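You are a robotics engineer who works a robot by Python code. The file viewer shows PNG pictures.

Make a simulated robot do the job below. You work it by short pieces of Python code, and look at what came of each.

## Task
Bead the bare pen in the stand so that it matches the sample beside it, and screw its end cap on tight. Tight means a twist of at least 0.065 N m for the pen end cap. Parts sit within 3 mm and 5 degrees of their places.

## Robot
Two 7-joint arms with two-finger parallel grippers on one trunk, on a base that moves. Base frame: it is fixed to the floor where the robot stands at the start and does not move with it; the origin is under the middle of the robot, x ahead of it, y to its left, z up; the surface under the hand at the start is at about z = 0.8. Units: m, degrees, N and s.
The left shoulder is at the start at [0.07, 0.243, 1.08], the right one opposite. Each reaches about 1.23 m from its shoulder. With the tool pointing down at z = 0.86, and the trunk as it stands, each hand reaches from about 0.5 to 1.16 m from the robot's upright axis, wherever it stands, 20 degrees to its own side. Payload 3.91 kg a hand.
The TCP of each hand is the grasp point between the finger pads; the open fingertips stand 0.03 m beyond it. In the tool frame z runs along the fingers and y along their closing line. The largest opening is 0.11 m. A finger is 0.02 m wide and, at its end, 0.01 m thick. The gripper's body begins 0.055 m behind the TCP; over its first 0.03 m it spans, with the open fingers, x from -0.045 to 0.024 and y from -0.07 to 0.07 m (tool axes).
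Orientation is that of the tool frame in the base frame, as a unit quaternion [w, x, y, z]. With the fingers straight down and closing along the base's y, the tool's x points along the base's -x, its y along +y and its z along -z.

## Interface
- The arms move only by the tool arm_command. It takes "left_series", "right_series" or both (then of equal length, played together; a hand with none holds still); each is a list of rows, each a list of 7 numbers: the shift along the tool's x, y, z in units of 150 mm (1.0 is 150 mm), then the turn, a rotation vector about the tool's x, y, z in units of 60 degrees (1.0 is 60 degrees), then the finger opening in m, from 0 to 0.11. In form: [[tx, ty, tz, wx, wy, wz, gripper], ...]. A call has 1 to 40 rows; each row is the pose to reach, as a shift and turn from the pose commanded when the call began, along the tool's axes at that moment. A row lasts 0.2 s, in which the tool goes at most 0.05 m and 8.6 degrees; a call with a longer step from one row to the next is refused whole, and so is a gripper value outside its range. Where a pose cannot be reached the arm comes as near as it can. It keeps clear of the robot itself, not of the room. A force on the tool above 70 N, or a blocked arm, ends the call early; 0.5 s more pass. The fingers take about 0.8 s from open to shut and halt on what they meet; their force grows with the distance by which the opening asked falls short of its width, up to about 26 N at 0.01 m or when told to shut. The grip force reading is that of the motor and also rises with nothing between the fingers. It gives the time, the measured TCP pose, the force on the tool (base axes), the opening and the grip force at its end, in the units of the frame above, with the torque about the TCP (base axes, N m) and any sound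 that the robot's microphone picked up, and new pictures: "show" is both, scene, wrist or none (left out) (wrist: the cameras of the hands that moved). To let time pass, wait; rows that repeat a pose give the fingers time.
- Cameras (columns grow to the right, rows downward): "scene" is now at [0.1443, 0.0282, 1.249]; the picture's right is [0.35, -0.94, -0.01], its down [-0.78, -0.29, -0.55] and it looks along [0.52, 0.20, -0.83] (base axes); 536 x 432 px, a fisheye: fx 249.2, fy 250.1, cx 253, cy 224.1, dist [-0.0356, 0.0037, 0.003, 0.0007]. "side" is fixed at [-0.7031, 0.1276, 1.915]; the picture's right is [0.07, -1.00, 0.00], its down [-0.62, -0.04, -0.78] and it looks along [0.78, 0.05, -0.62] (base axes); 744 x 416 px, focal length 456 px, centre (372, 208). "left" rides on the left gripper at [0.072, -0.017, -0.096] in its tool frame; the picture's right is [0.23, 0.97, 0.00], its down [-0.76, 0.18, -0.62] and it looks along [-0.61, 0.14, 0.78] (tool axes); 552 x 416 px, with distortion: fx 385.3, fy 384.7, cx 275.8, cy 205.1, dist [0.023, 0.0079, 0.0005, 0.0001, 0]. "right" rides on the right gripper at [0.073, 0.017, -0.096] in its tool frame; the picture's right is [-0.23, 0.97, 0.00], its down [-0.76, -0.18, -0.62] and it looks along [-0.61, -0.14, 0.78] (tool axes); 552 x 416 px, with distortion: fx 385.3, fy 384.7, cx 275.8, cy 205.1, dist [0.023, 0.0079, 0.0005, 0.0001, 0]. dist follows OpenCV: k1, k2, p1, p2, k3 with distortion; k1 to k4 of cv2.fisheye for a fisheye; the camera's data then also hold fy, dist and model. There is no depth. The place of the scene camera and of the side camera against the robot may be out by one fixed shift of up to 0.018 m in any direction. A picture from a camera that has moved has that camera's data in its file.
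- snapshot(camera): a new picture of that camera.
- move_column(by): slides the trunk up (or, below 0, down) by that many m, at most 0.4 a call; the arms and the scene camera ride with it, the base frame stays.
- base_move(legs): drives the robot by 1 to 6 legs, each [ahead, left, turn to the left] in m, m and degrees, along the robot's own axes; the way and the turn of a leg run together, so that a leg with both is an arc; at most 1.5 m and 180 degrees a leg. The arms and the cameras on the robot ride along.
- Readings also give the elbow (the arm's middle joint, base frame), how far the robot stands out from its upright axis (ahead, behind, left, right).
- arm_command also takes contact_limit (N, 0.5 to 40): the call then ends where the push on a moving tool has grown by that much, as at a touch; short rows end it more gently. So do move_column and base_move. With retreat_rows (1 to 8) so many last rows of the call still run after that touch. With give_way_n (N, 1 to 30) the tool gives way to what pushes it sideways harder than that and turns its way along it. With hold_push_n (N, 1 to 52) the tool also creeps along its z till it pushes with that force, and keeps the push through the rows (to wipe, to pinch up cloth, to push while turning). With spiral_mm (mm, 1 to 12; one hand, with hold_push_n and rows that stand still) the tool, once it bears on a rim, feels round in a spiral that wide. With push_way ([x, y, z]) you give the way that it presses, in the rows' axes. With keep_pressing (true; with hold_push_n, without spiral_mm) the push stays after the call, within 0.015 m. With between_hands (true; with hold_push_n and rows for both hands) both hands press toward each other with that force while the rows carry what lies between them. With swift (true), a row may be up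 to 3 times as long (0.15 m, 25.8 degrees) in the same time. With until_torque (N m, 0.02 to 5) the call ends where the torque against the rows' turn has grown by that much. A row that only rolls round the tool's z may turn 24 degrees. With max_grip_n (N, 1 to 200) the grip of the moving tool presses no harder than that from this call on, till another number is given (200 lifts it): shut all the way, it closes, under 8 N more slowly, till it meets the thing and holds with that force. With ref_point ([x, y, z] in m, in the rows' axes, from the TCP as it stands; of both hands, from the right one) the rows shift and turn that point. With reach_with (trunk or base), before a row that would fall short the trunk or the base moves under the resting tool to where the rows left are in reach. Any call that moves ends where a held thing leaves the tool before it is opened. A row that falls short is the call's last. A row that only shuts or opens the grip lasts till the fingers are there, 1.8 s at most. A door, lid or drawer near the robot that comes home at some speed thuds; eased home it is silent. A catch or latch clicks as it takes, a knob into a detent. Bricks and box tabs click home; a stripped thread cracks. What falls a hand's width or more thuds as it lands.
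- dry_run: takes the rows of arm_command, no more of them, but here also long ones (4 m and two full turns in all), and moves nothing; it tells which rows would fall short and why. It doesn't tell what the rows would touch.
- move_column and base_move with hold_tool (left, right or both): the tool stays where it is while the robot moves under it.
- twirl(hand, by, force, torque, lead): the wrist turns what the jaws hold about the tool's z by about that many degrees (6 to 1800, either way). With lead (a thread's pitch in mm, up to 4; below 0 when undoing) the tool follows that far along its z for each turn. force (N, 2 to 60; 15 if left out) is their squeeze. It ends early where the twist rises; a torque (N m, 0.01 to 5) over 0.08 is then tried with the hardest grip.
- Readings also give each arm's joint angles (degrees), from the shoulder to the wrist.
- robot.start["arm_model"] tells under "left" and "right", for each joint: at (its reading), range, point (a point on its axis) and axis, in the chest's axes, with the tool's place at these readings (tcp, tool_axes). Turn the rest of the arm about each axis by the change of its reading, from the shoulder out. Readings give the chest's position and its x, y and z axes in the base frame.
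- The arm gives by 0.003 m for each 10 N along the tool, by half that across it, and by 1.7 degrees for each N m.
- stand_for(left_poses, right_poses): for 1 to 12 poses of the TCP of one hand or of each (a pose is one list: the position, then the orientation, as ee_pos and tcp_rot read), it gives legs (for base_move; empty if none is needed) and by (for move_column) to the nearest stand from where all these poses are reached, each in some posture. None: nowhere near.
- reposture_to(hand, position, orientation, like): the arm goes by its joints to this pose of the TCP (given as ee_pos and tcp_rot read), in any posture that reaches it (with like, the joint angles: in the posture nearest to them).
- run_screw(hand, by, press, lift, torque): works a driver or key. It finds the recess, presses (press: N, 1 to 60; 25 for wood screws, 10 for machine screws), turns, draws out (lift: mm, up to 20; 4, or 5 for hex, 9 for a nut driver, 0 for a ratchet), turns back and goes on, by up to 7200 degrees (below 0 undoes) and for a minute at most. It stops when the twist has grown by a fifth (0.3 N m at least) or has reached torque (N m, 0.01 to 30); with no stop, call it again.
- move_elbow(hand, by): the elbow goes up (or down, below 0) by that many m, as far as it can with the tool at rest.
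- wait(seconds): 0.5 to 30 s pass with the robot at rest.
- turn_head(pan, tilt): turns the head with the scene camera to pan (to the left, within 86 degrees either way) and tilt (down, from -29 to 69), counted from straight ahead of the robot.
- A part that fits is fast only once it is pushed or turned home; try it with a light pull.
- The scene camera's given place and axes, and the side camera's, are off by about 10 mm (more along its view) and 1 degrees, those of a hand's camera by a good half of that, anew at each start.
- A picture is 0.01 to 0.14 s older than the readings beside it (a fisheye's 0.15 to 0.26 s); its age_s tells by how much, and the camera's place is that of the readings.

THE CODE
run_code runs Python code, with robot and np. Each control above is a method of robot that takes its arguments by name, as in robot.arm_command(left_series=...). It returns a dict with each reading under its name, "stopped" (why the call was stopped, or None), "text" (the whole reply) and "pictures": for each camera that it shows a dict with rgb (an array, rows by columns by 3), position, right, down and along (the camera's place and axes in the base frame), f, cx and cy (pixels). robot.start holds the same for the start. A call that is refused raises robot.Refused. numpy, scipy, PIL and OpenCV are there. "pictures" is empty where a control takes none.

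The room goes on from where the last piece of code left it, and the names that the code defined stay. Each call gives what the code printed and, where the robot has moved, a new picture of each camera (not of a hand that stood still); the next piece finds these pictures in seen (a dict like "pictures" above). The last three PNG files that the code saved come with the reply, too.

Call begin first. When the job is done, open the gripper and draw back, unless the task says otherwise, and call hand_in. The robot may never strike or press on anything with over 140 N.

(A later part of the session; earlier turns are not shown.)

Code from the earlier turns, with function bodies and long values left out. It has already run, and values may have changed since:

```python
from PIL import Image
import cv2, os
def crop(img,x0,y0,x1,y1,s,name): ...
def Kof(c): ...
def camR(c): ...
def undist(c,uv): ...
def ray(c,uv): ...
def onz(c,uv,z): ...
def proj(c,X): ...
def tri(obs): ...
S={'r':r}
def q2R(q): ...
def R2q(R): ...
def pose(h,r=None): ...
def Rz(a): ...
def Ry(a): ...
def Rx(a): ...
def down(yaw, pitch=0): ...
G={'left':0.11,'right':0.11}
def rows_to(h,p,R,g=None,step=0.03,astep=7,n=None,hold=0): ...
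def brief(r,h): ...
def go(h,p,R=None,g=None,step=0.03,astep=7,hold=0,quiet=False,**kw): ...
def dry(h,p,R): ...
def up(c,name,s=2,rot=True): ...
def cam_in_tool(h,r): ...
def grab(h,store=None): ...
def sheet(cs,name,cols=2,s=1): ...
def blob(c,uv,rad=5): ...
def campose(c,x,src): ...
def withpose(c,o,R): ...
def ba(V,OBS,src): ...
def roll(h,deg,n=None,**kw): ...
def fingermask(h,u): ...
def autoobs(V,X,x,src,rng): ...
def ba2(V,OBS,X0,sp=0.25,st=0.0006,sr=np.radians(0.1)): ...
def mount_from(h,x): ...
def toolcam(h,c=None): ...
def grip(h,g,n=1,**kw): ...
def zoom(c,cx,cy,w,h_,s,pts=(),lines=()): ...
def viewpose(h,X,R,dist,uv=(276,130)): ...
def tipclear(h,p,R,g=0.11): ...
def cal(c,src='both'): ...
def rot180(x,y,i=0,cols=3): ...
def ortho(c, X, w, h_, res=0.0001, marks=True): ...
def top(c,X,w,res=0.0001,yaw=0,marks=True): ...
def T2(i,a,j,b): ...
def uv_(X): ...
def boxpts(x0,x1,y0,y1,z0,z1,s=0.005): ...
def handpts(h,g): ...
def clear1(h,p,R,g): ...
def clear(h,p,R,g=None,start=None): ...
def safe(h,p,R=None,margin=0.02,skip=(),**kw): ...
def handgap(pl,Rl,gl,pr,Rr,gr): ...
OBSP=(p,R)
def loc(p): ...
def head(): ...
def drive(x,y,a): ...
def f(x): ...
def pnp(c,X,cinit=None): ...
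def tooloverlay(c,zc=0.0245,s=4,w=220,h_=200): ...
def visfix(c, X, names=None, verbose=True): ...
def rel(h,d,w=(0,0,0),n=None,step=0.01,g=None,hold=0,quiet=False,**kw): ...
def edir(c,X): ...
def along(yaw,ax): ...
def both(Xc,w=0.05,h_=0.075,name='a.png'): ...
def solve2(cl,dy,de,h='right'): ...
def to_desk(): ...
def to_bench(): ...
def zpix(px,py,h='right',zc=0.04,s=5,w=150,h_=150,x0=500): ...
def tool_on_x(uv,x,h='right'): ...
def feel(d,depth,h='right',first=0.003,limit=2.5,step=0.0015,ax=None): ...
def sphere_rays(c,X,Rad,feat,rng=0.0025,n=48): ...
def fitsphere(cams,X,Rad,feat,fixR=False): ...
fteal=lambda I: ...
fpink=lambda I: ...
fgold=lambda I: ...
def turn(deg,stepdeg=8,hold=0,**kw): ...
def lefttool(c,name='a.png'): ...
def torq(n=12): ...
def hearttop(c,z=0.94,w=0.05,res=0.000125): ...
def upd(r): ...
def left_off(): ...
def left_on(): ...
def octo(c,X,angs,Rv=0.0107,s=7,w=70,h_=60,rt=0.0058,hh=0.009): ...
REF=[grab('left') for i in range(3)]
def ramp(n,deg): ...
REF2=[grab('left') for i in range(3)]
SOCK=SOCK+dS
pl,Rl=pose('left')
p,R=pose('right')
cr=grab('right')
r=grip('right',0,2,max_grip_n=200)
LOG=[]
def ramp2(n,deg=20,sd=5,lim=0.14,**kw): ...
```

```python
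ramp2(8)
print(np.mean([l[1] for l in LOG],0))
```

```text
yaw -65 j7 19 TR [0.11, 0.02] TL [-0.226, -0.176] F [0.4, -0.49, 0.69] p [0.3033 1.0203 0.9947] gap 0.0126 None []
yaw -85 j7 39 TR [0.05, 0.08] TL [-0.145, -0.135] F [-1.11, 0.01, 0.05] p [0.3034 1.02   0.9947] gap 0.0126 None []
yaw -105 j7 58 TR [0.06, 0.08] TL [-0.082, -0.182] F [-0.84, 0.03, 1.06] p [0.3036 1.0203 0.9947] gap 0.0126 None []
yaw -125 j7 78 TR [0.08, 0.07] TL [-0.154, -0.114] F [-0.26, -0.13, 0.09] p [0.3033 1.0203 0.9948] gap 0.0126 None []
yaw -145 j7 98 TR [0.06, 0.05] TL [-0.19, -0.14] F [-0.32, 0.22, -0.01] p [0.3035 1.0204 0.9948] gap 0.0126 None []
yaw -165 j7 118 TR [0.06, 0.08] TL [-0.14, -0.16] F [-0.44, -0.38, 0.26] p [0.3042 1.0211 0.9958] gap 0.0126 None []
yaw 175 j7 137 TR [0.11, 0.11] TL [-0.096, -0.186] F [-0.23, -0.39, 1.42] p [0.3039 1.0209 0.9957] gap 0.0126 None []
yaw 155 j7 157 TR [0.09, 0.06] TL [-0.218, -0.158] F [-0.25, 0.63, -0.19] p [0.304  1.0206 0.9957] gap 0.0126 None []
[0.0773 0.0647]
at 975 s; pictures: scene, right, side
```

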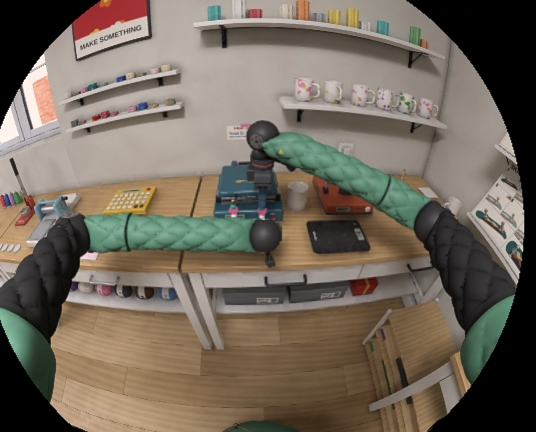

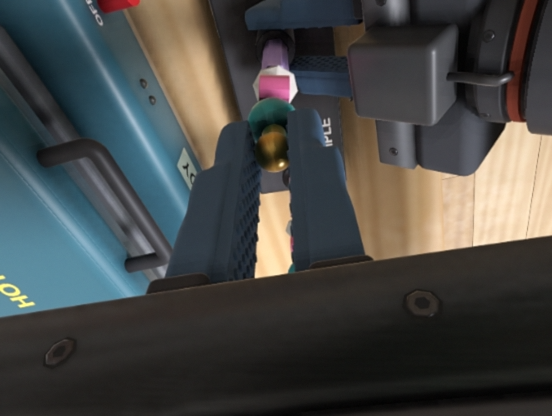

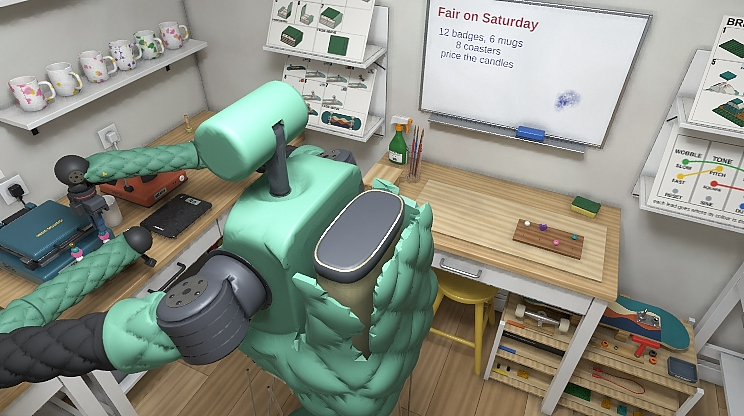

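```python
r=grip('right',0.024,3)
r=turn(-90,10)
left_off()
REF3=[grab('left') for i in range(3)]
def avgortho(cs,X=[0.3025,1.0207,0.935],w=0.04,h_=0.1,res=0.0001):
    return np.mean([ortho(cal(c),X,w,h_,res,marks=False).astype(float) for c in cs],0).astype(np.uint8)
A=[avgortho(x) for x in (REF,REF2,REF3)]
Image.fromarray(np.hstack(A)).save('a.png')
```

```text
right t 978.4 p [0.3042 1.0209 0.9961] z [-0.0028  0.0006 -1.    ] yaw -114.9 F [0.1, -0.7, 0.1] T [0.01, -0.02, 0.01] gap 0.0243 0.1 stop None
[75.5, 27.2, -75.6, 95.1, -102.6, 98.2, 68.3] ["right joints allow a turn about the tool's z of: [110.0, -240.0]"]
left t 979.3 p [0.2963 1.0054 0.8615] z [ 0.2858  0.7059 -0.6481] yaw 68.1 F [0.9, 0.1, -0.4] T [-0.02, 0.0, -0.02] gap 0.0454 0.1 stop None
left t 982.1 p [0.2732 0.9527 0.878 ] z [ 0.2858  0.7059 -0.6481] yaw 68.1 F [0.2, 0.0, -0.1] T [-0.03, -0.01, -0.05] gap 0.0454 0.1 stop None
left t 984.6 p [0.2567 0.9082 0.9955] z [ 0.3822  0.7225 -0.5762] yaw 61.9 F [-0.1, 0.3, -1.1] T [-0.01, 0.01, -0.02] gap 0.1098 0.1 stop None
at 986 s; pictures: scene, right, left, side, a.png
```

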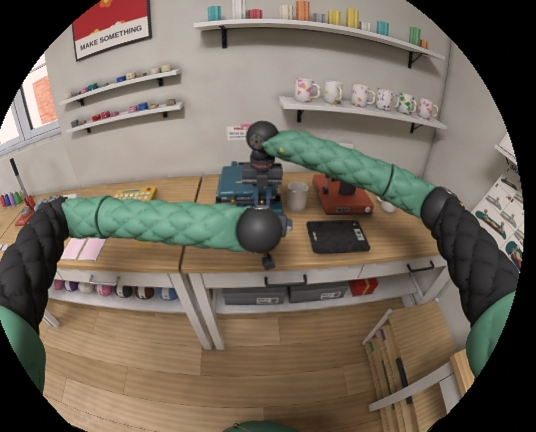

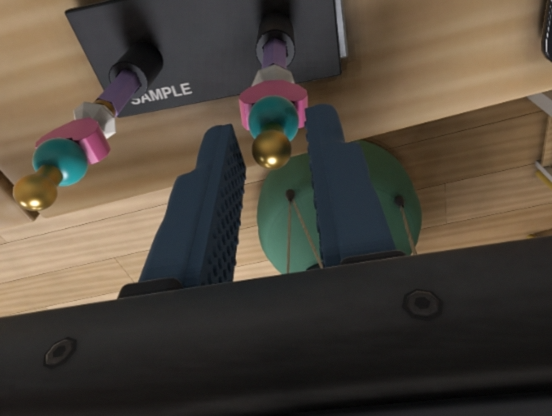

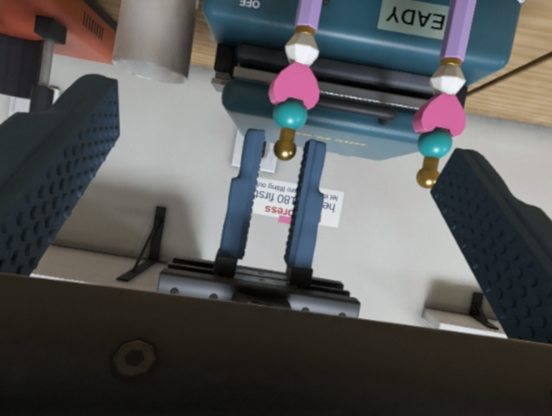

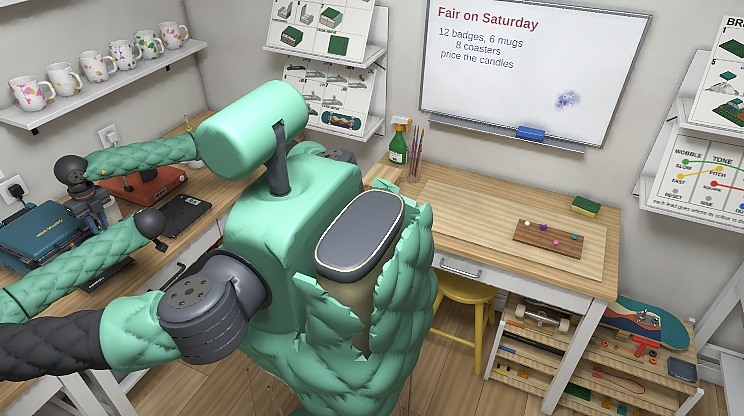

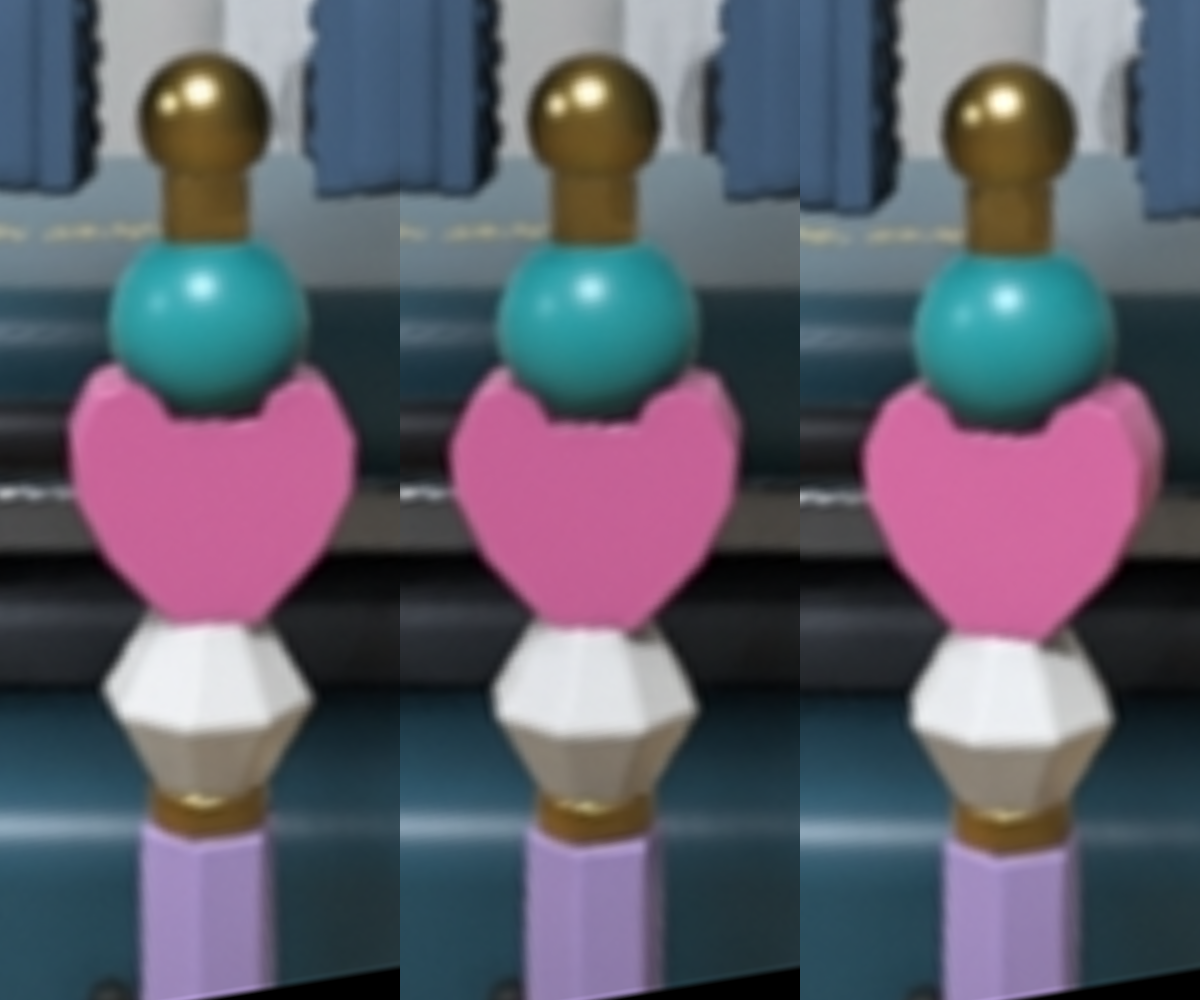

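```python
r=rel('right',[0,0,0.06],step=0.015,contact_limit=4)
cr=grab('right');cc=cal(cr)
Image.fromarray(top(cc,[0.262,1.04,0.94],0.16,0.00016,-25.7)).save('b.png')
MINE=[grab('left') for i in range(4)]
ang=np.radians(-26.2);es=np.array([np.cos(ang),np.sin(ang),0])
print(clear('left',OBSP[0]-0.09*es,OBSP[1]))
r=safe('left',OBSP[0]-0.09*es,OBSP[1],margin=0.03,step=0.02)
SAMP=[grab('left') for i in range(4)]
X0=np.array([0.3028,1.0207,0.935])
A=[avgortho(MINE,X0),avgortho(SAMP,X0-0.09*es)]
Image.fromarray(np.hstack(A)).save('a.png')
```

```text
right t 988.8 p [0.3021 1.0195 1.0554] z [-0.0044 -0.0005 -1.    ] yaw -115.2 F [0.9, 0.2, -0.9] T [0.02, 0.0, 0.0] gap 0.0243 0.1 stop None
{'sample': 0.073}
left t 993.4 p [0.173  0.9471 0.9967] z [ 0.3845  0.7216 -0.5757] yaw 62.0 F [0.1, 0.6, 0.6] T [-0.03, 0.04, -0.01] gap 0.1098 0.1 stop None
at 995 s; pictures: scene, right, left, side, b.png, a.png
```

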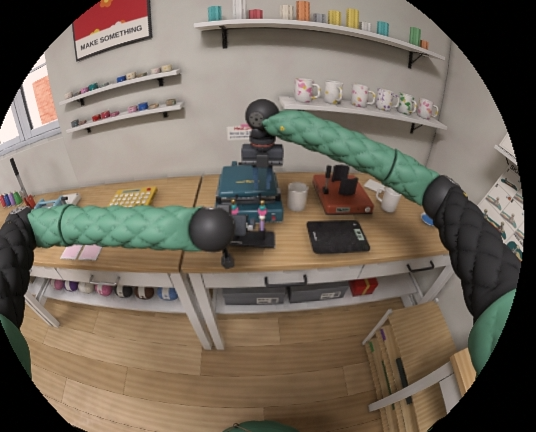

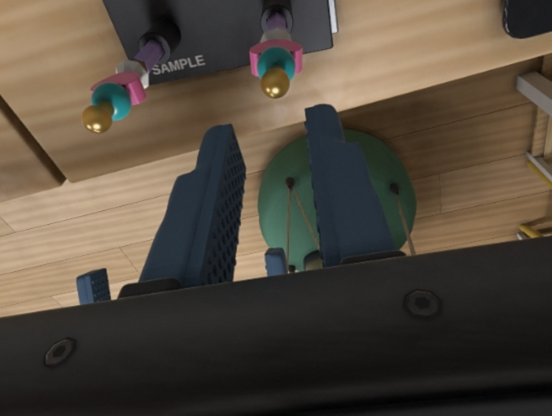

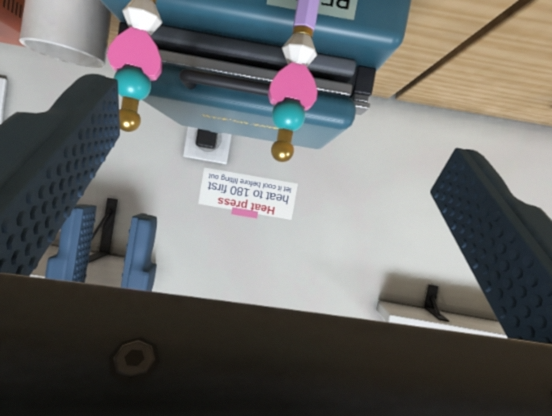

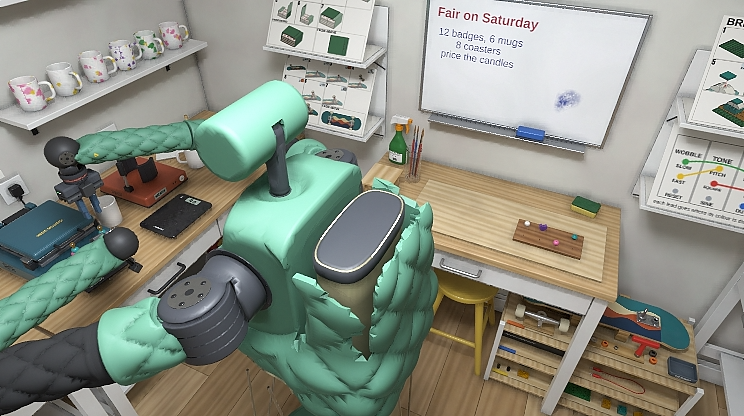

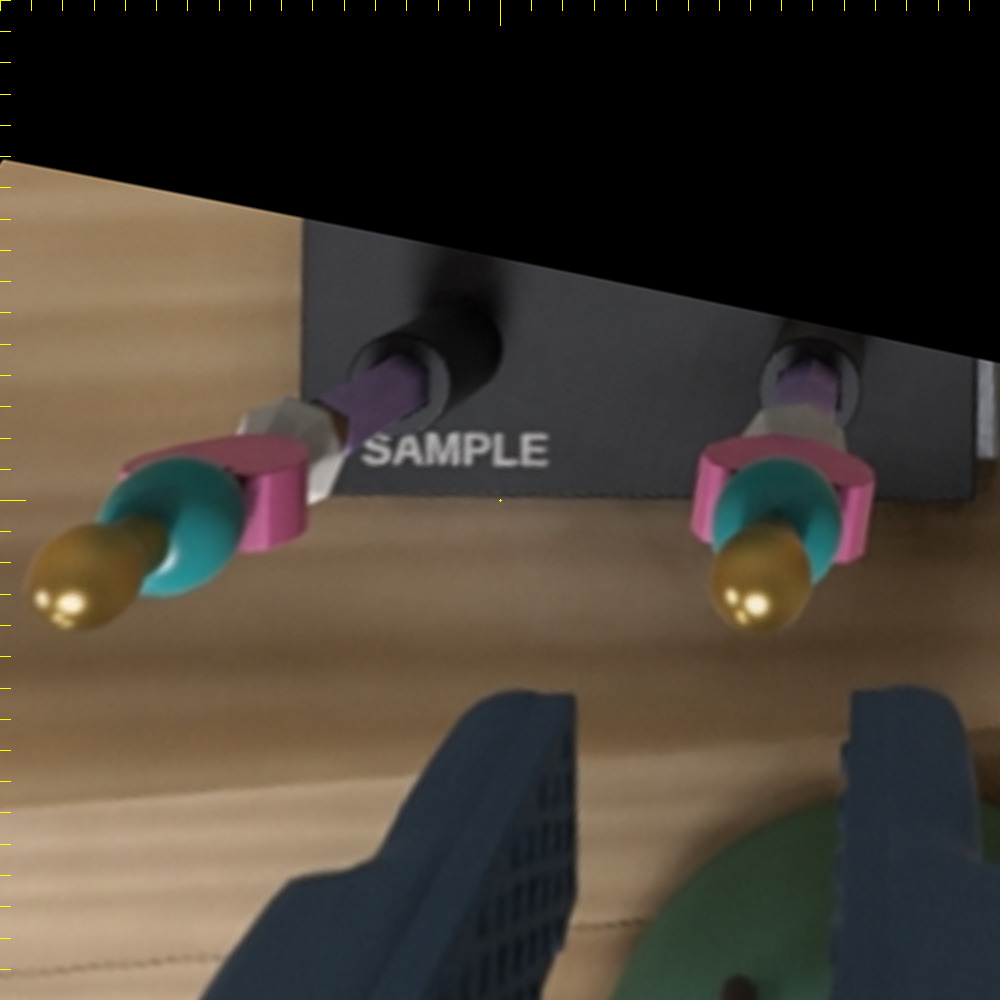

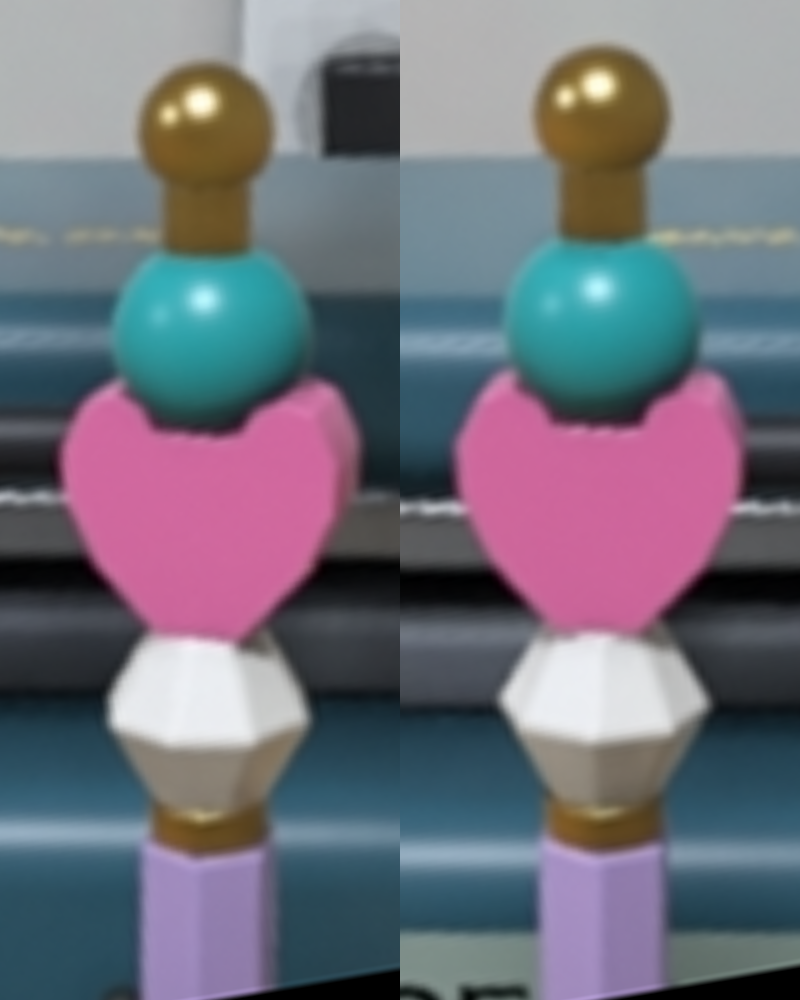

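```python
r=safe('left',OBSP[0],OBSP[1],margin=0.03,step=0.02)
c=left_on()
Image.fromarray(lefttool(c)).save('a.png')
r=turn(-205,12)
p,R=pose('right')
r=rel('right',[0.3027-p[0],1.0208-p[1],1.02-p[2]],step=0.012,contact_limit=3)
cr=grab('right')
Image.fromarray(tooloverlay(cr,s=5,w=150,h_=150,zc=0.047)).save('b.png')
```

```text
left t 997.5 p [0.2553 0.9096 0.9965] z [ 0.382   0.7267 -0.5709] yaw 62.0 F [0.4, 0.7, 0.1] T [0.02, -0.03, 0.01] gap 0.1098 0.1 stop None
left t 1005.2 p [0.2967 1.0078 0.863 ] z [ 0.2858  0.7099 -0.6437] yaw 68.2 F [-0.8, -0.2, 0.7] T [0.01, 0.0, 0.0] gap 0.0455 0.2 stop None
right t 1009.8 p [0.3036 1.0207 1.0551] z [-0.0043  0.0042 -1.    ] yaw 90.3 F [0.1, -0.3, -0.6] T [0.0, 0.03, 0.01] gap 0.0243 0.0 stop None
[84.2, 28.1, -81.1, 95.6, -95.0, 96.1, -135.4] ["right joints allow a turn about the tool's z of: [310.0, -30.0]"]
right t 1011.8 p [0.3011 1.0215 1.0203] z [-0.0042  0.0014 -1.    ] yaw 90.1 F [-0.7, -0.3, 0.1] T [-0.01, -0.01, 0.02] gap 0.0243 0.1 stop None
at 1012 s; pictures: scene, right, left, side, a.png, b.png
```

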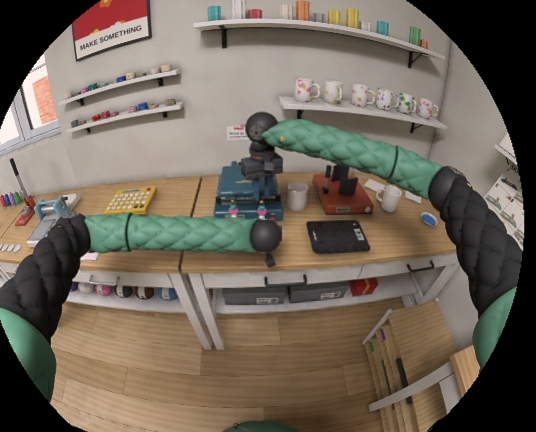

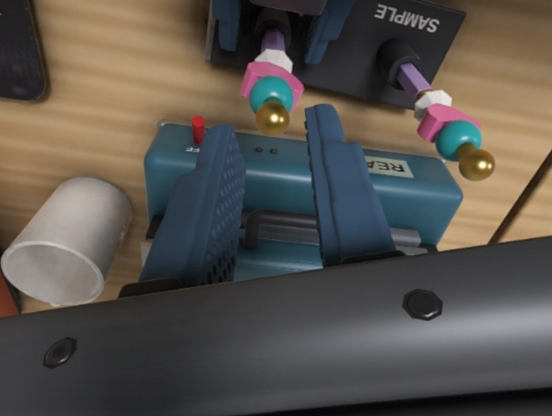

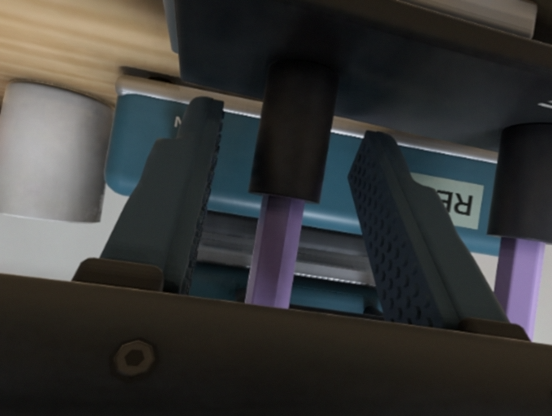

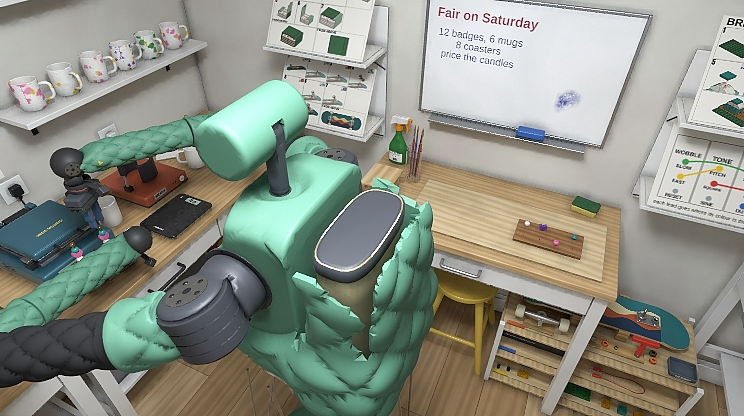

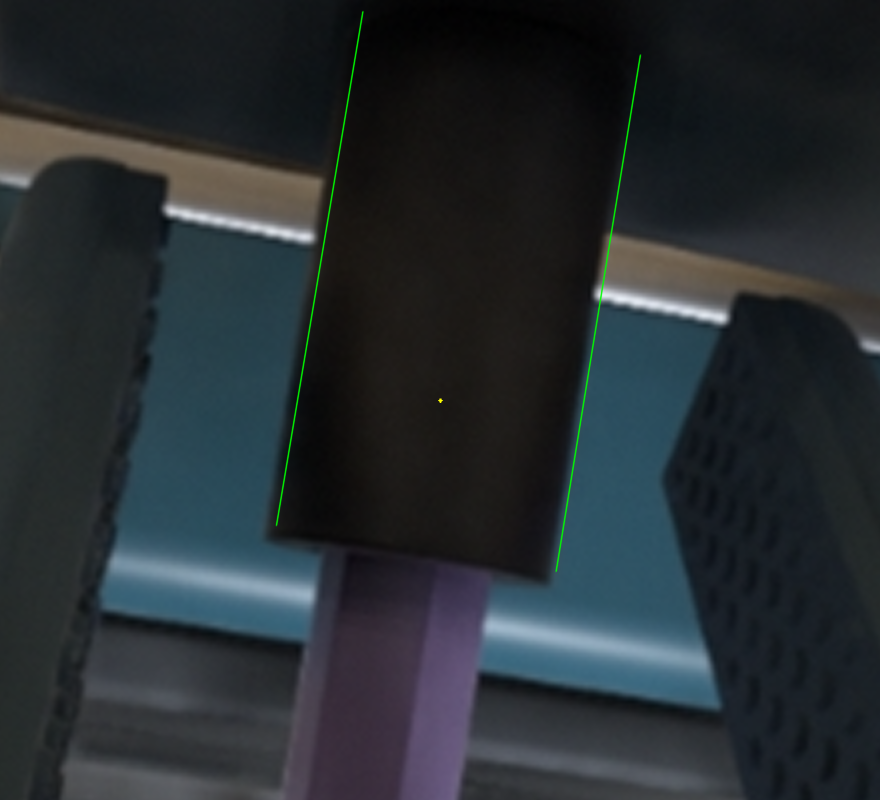

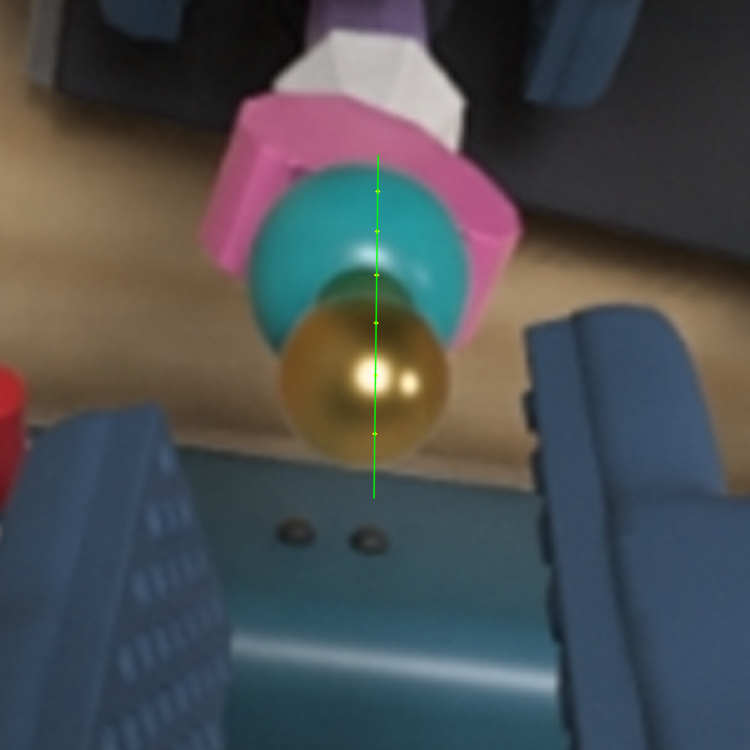

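```python
r=grip('left',0,1,max_grip_n=7);brief(r,'left')
r=grip('left',0,2,max_grip_n=200);brief(r,'left')
p,R=pose('right')
r=rel('right',[0.0011,0,0.9920-p[2]],step=0.008,contact_limit=3)
cr=grab('right');a=tooloverlay(cr,s=5,w=130,h_=150,zc=0.019)
r=grip('right',0.02,1)
r=grip('right',0,1,max_grip_n=8);brief(r,'right')
r=grip('right',0,2,max_grip_n=200);brief(r,'right')
cr=grab('right');b=tooloverlay(cr,s=5,w=130,h_=150,zc=0.019)
Image.fromarray(np.hstack([a,b])).save('a.png')
```

```text
left t 1014.7 p [0.2968 1.0087 0.8618] z [ 0.2871  0.7064 -0.6469] yaw 68.2 F [-1.0, -0.2, -0.6] T [-0.03, 0.01, -0.02] gap 0.022 7.3 stop None
left t 1015.5 p [0.2966 1.0089 0.8618] z [ 0.2923  0.7086 -0.6422] yaw 68.1 F [0.8, 1.0, 0.0] T [-0.02, -0.03, -0.13] gap 0.0213 25.5 stop None
right t 1017.1 p [0.3043 1.0208 0.9912] z [-0.0042  0.0014 -1.    ] yaw 90.1 F [-0.7, -0.3, 0.1] T [0.02, 0.01, 0.03] gap 0.0243 0.1 stop None
right t 1019.4 p [0.3038 1.0202 0.9925] z [-0.0099  0.0042 -0.9999] yaw 90.1 F [-0.5, 0.6, -1.0] T [0.0, 0.0, 0.0] gap 0.0129 7.4 stop None
right t 1020.2 p [0.304  1.0204 0.9926] z [-0.0085  0.0028 -1.    ] yaw 90.2 F [-0.3, 0.6, 0.1] T [-0.01, -0.02, 0.01] gap 0.0126 24.6 stop None
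at 1021 s; pictures: scene, right, left, side, a.png
```

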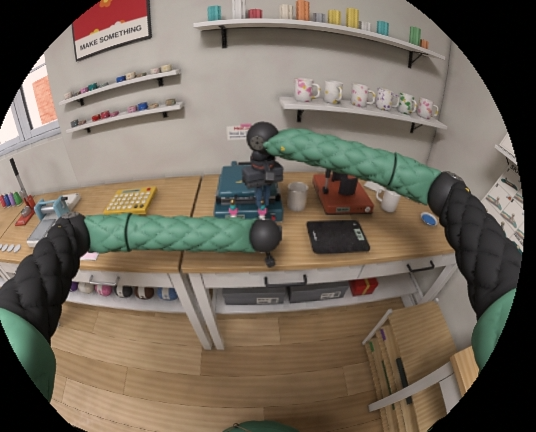

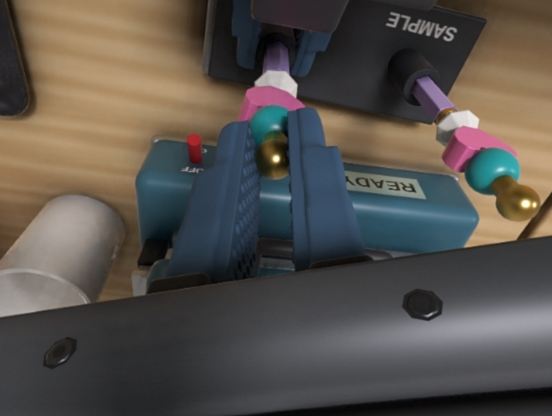

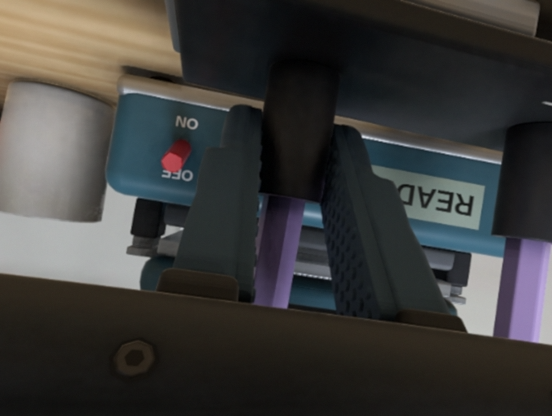

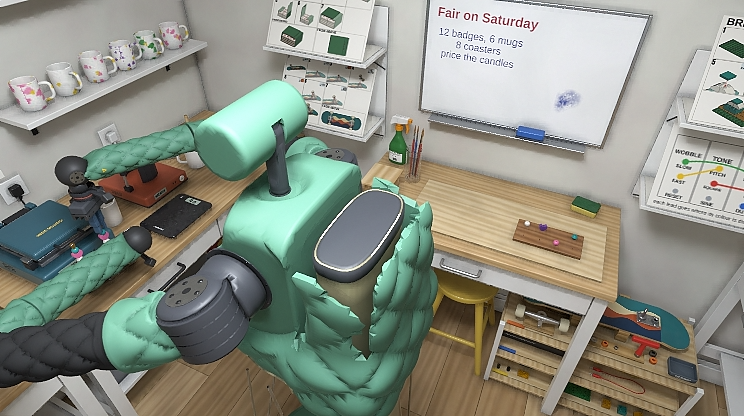

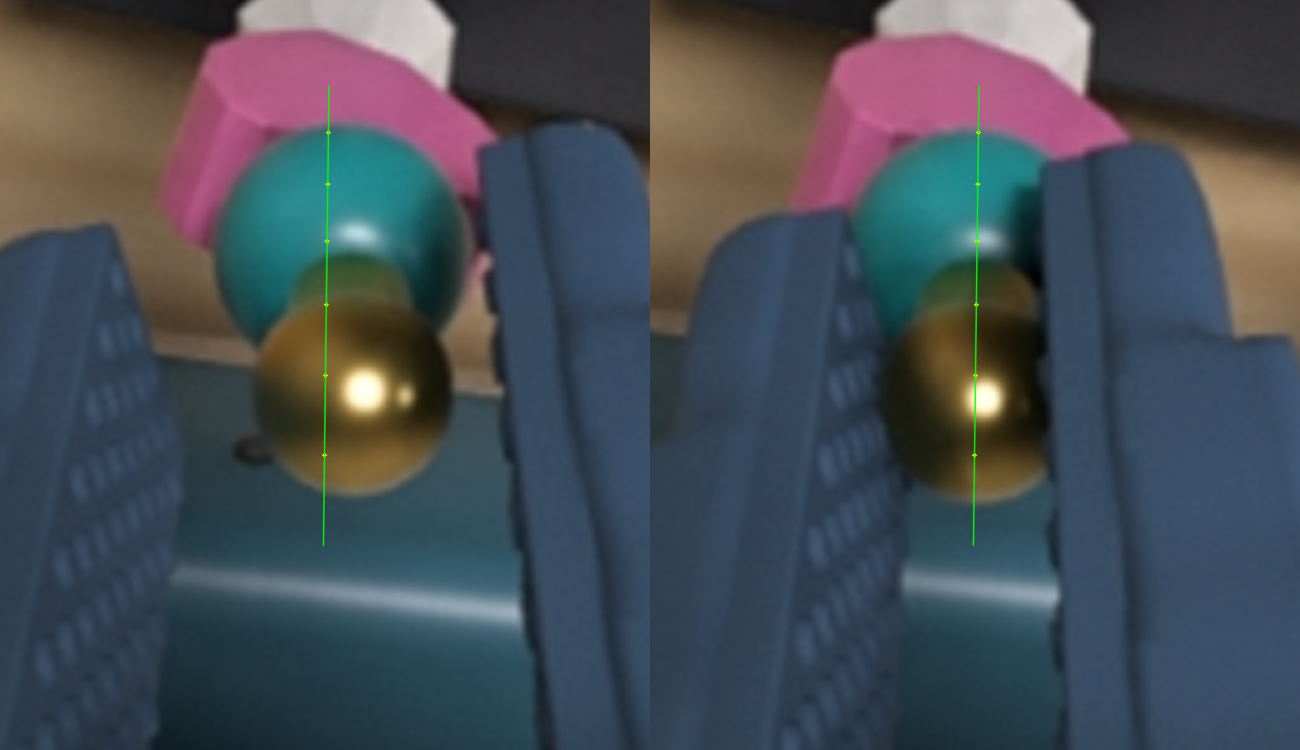

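```python
r=rel('right',[-0.0007,0.0004,0],step=0.004,hold=1)
LOG=[]
ramp2(4,deg=15,sd=5,lim=0.125,hold_push_n=6,keep_pressing=True)
cr=grab('right');Image.fromarray(hearttop(cr,res=0.0001)).save('a.png')
```

```text
right t 1021.5 p [0.3028 1.0215 0.9921] z [-0.0057  0.0028 -1.    ] yaw 90.3 F [0.6, 0.2, 0.7] T [-0.04, -0.06, -0.01] gap 0.0126 24.2 stop None
EXTRA {'right_still pressing with': 6}
EXTRA {'right_still pressing with': 6}
yaw 75 j7 -121 TR [0.08, 0.07] TL [-0.082, -0.102] F [-0.07, -1.25, 6.3] p [0.3024 1.0212 0.99  ] gap 0.0124 None []
EXTRA {'right_still pressing with': 6}
EXTRA {'right_still pressing with': 6}
yaw 60 j7 -106 TR [0.07, 0.03] TL [-0.144, -0.074] F [-0.33, -0.55, 5.38] p [0.3023 1.0213 0.9896] gap 0.0125 None []
EXTRA {'right_still pressing with': 6}
EXTRA {'right_still pressing with': 6}
yaw 45 j7 -91 TR [0.08, 0.03] TL [-0.067, -0.087] F [-0.24, -0.16, 5.36] p [0.3026 1.021  0.9909] gap 0.0122 None []
EXTRA {'right_still pressing with': 6}
EXTRA {'right_still pressing with': 6}
yaw 30 j7 -76 TR [0.05, 0.0] TL [-0.135, -0.075] F [-0.62, -0.44, 6.88] p [0.3026 1.0209 0.9907] gap 0.0122 None []
EXTRA {'right_still pressing with': 6}
at 1028 s; pictures: scene, right, side, a.png
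```

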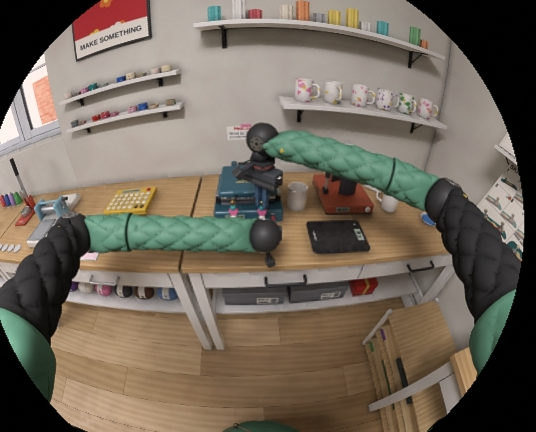

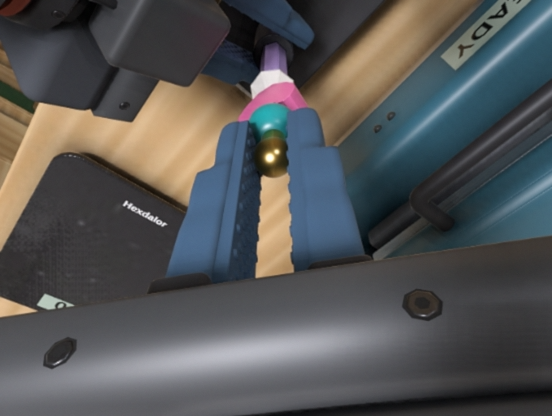

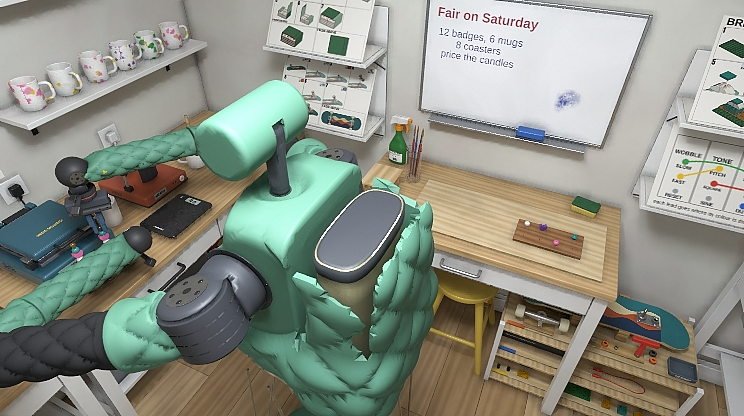

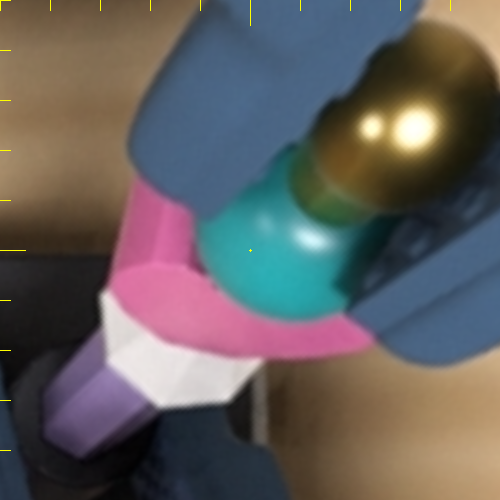

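```python
a=tooloverlay(cr,s=5,w=130,h_=150,zc=0.019)
ramp2(4,deg=15,sd=5,lim=0.125,hold_push_n=12,keep_pressing=True)
cr=grab('right');b=tooloverlay(cr,s=5,w=130,h_=150,zc=0.019)
Image.fromarray(np.hstack([a,b])).save('a.png');Image.fromarray(hearttop(cr,res=0.0001)).save('b.png')
```

```text
EXTRA {'right_still pressing with': 12}
EXTRA {'right_still pressing with': 12}
yaw 15 j7 -61 TR [0.04, 0.03] TL [-0.07, -0.09] F [-0.02, 0.09, 12.16] p [0.3025 1.0208 0.9905] gap 0.0122 None []
EXTRA {'right_still pressing with': 12}
EXTRA {'right_still pressing with': 12}
yaw 0 j7 -46 TR [-0.01, 0.02] TL [-0.111, -0.161] F [-0.05, -0.31, 11.85] p [0.3028 1.0208 0.9894] gap 0.0122 None []
EXTRA {'right_still pressing with': 12}
EXTRA {'right_still pressing with': 12}
yaw -15 j7 -32 TR [0.05, 0.0] TL [-0.181, -0.071] F [-0.01, -0.59, 12.15] p [0.3028 1.0206 0.9894] gap 0.0123 None []
EXTRA {'right_still pressing with': 12}
EXTRA {'right_still pressing with': 12}
yaw -30 j7 -17 TR [0.08, 0.05] TL [-0.06, -0.09] F [-0.07, -1.23, 12.12] p [0.3032 1.0211 0.9891] gap 0.0125 None []
EXTRA {'right_still pressing with': 12}
at 1035 s; pictures: scene, right, side, a.png, b.png
```

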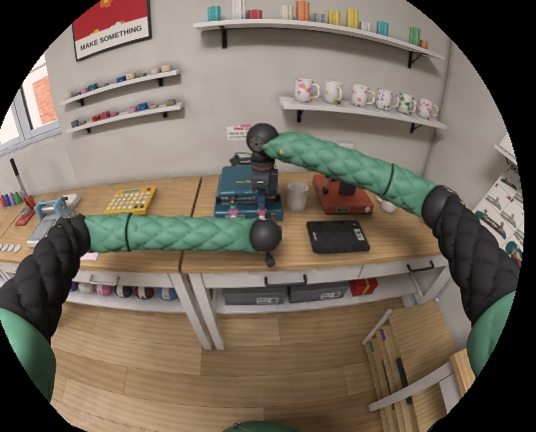

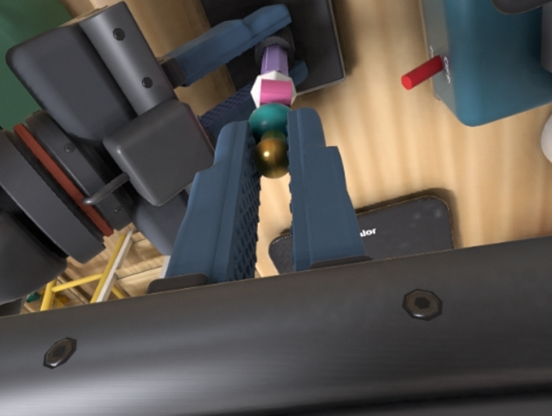

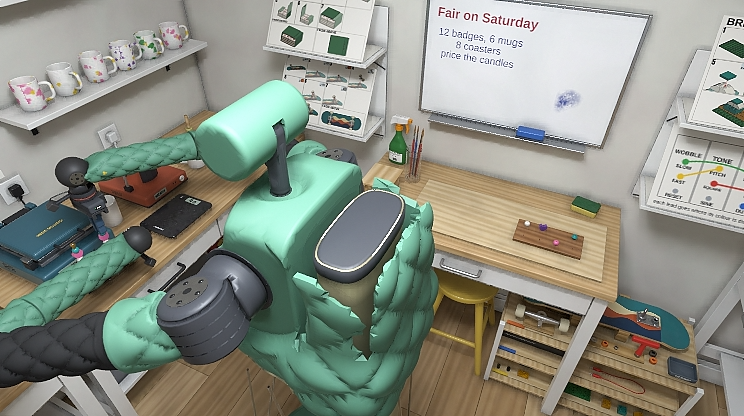

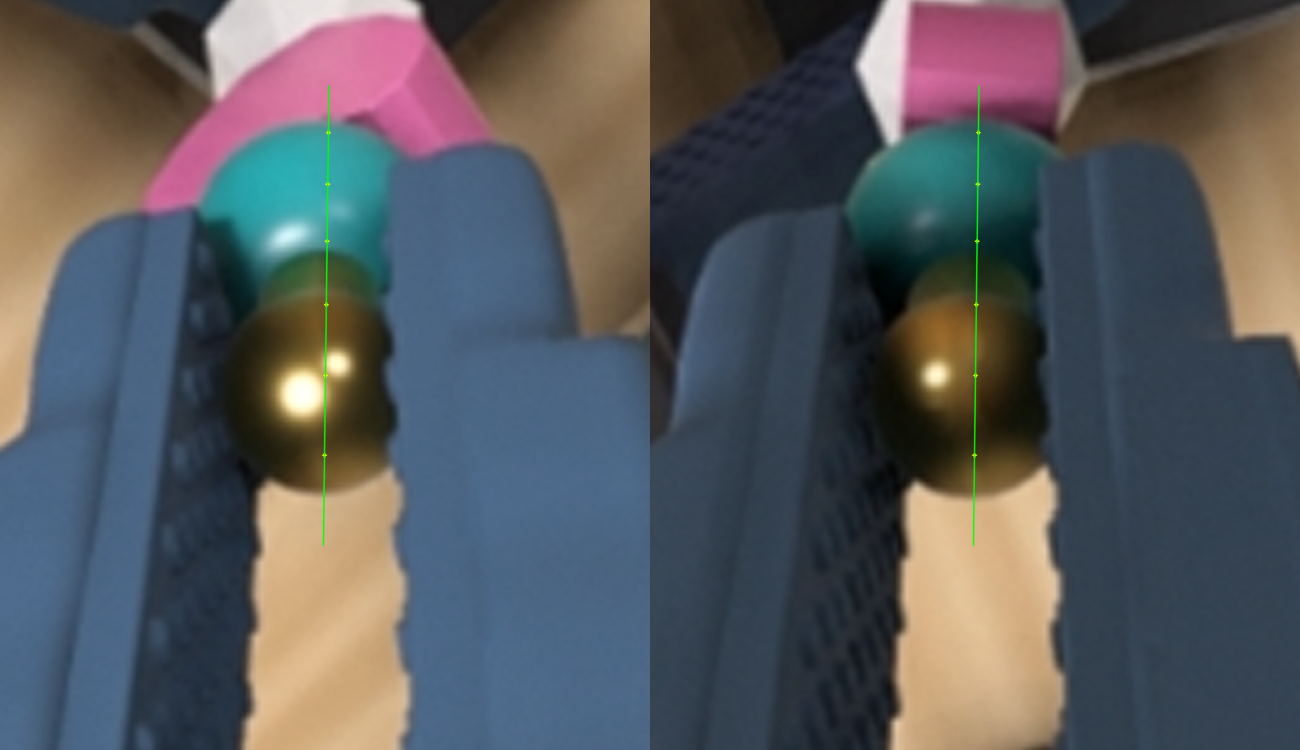

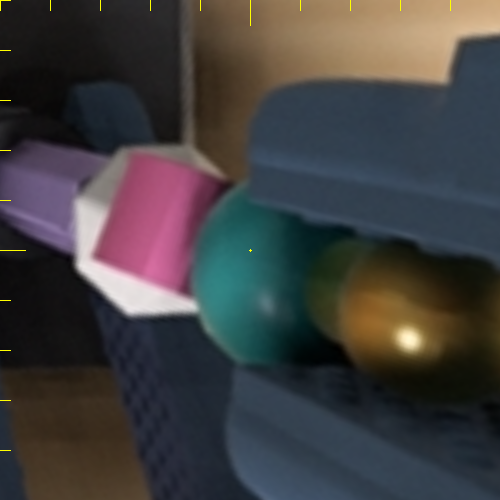

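```python
r=upd(robot.arm_command(right_series=[[0,0,0,0,0,0,0]]*3,hold_push_n=2));brief(r,'right');print(r['right_mean force'])
r=upd(robot.wait(seconds=0.5));print(r['right_mean force'],pose('right')[0])
r=grip('right',0.022,3);brief(r,'right')
r=rel('right',[0,0,0.006],step=0.004,hold=1)
r=grip('right',0,1,max_grip_n=8);brief(r,'right')
r=grip('right',0,2,max_grip_n=200);brief(r,'right')
c0=grab('right');a=tooloverlay(c0,s=5,w=130,h_=150,zc=0.024)
Image.fromarray(a).save('a.png')
```

```text
right t 1035.6 p [0.3032 1.0211 0.9893] z [-0.0067  0.0059 -1.    ] yaw -29.9 F [0.0, -0.1, 0.4] T [0.07, 0.02, 0.09] gap 0.0125 24.9 stop None
[-0.65, -1.2, 6.0]
[-0.6, -0.52, 2.41] [0.3032 1.021  0.9893]
right t 1037.3 p [0.3032 1.0206 0.9887] z [-0.0067  0.0059 -1.    ] yaw -29.9 F [-0.8, 0.4, 0.6] T [-0.01, -0.02, -0.01] gap 0.0225 0.0 stop None
right t 1038.0 p [0.303  1.02   0.9945] z [-0.0067  0.0059 -1.    ] yaw -29.9 F [0.3, 0.6, 0.7] T [0.01, -0.01, -0.03] gap 0.0225 0.0 stop None
right t 1039.2 p [0.3035 1.02   0.9947] z [-0.0088 -0.0018 -1.    ] yaw -29.8 F [-0.5, 0.1, -0.1] T [-0.02, 0.02, 0.02] gap 0.0132 5.8 stop None
right t 1040.0 p [0.3038 1.0211 0.9949] z [-0.0077  0.0021 -1.    ] yaw -29.8 F [-1.4, -0.4, -0.2] T [0.01, 0.01, -0.01] gap 0.0124 24.0 stop None
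at 1041 s; pictures: scene, right, side, a.png
```

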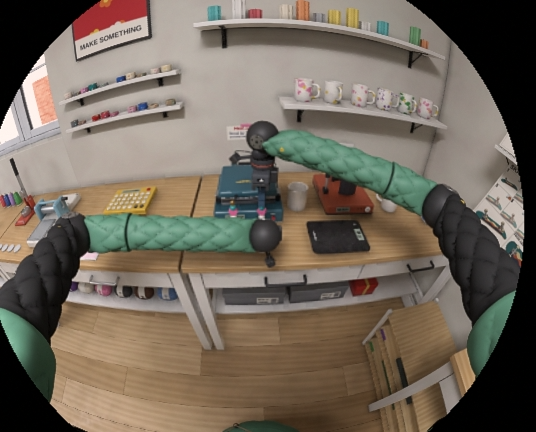

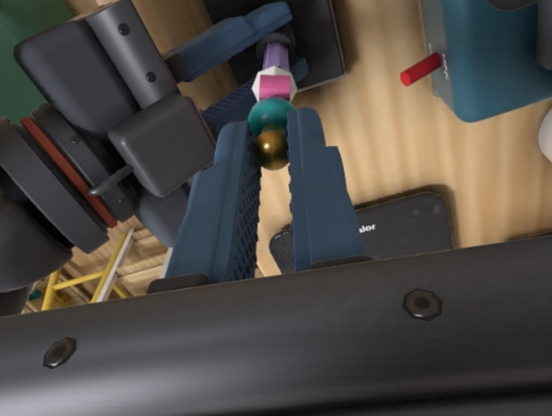

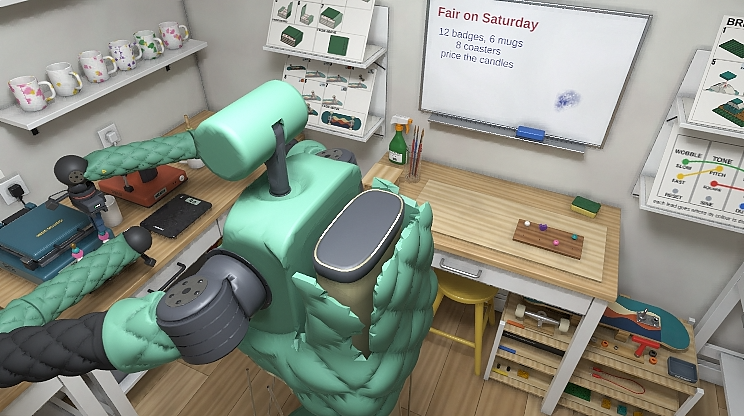

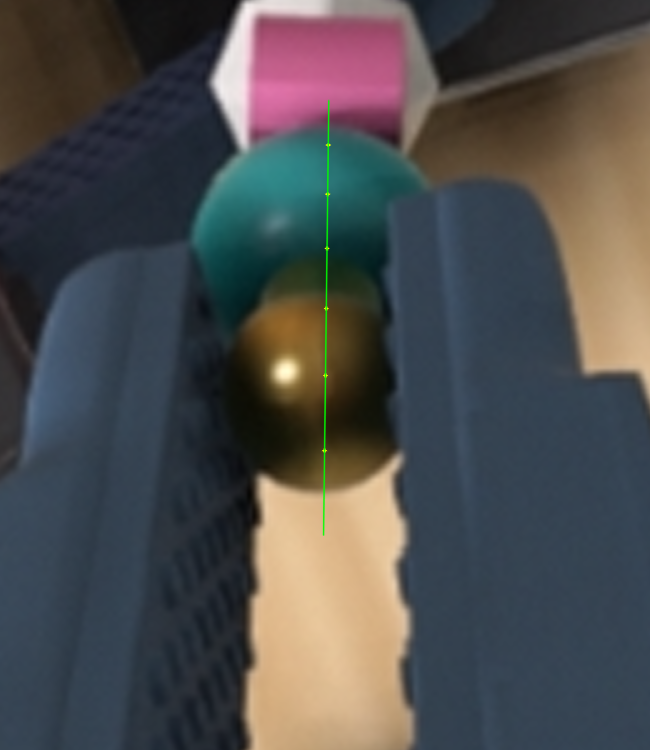

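```python
def ballshift(c,c0):
    # shift of the ball and teal bead in the right camera picture, px
    g=lambda x:cv2.resize(cv2.cvtColor(x['rgb'],cv2.COLOR_RGB2GRAY)[95:195,250:295].astype(np.float32),None,fx=8,fy=8,interpolation=cv2.INTER_CUBIC)
    A=g(c0);B=g(c);t=A[(135-95)*8:(175-95)*8,(263-250)*8:(283-250)*8]
    m=cv2.matchTemplate(B,t,cv2.TM_CCOEFF_NORMED);_,v,_,l=cv2.minMaxLoc(m)
    return (l[0]/8-13,l[1]/8-40,round(v,2))
for i in range(6):
    r=rel('right',[0,0,-0.001],step=0.004,hold=2,quiet=True)
    c=grab('right');r=S['r']
    print(pose('right')[0],r['right_mean force'],r['right_finger_gap'],ballshift(c,c0))
    if r['right_mean force'][2]>16: break
```

```text
[0.3039 1.0209 0.9944] [-0.31, 0.31, 0.07] 0.0124 (0.0, 0.0, 1.0)
[0.3031 1.0203 0.9933] [-0.19, -0.31, 3.04] 0.0124 (0.0, 0.0, 1.0)
[0.3017 1.0202 0.9936] [0.76, 0.03, 5.84] 0.0124 (0.0, 0.0, 1.0)
[0.3019 1.0205 0.9936] [0.06, -0.54, 7.95] 0.0124 (0.0, 0.0, 1.0)
[0.3021 1.0207 0.9935] [-0.56, -0.85, 9.72] 0.0124 (0.0, 0.125, 1.0)
[0.3021 1.0219 0.9938] [-0.14, -0.81, 12.11] 0.0124 (0.0, 0.125, 1.0)
at 1048 s; pictures: scene, side
```

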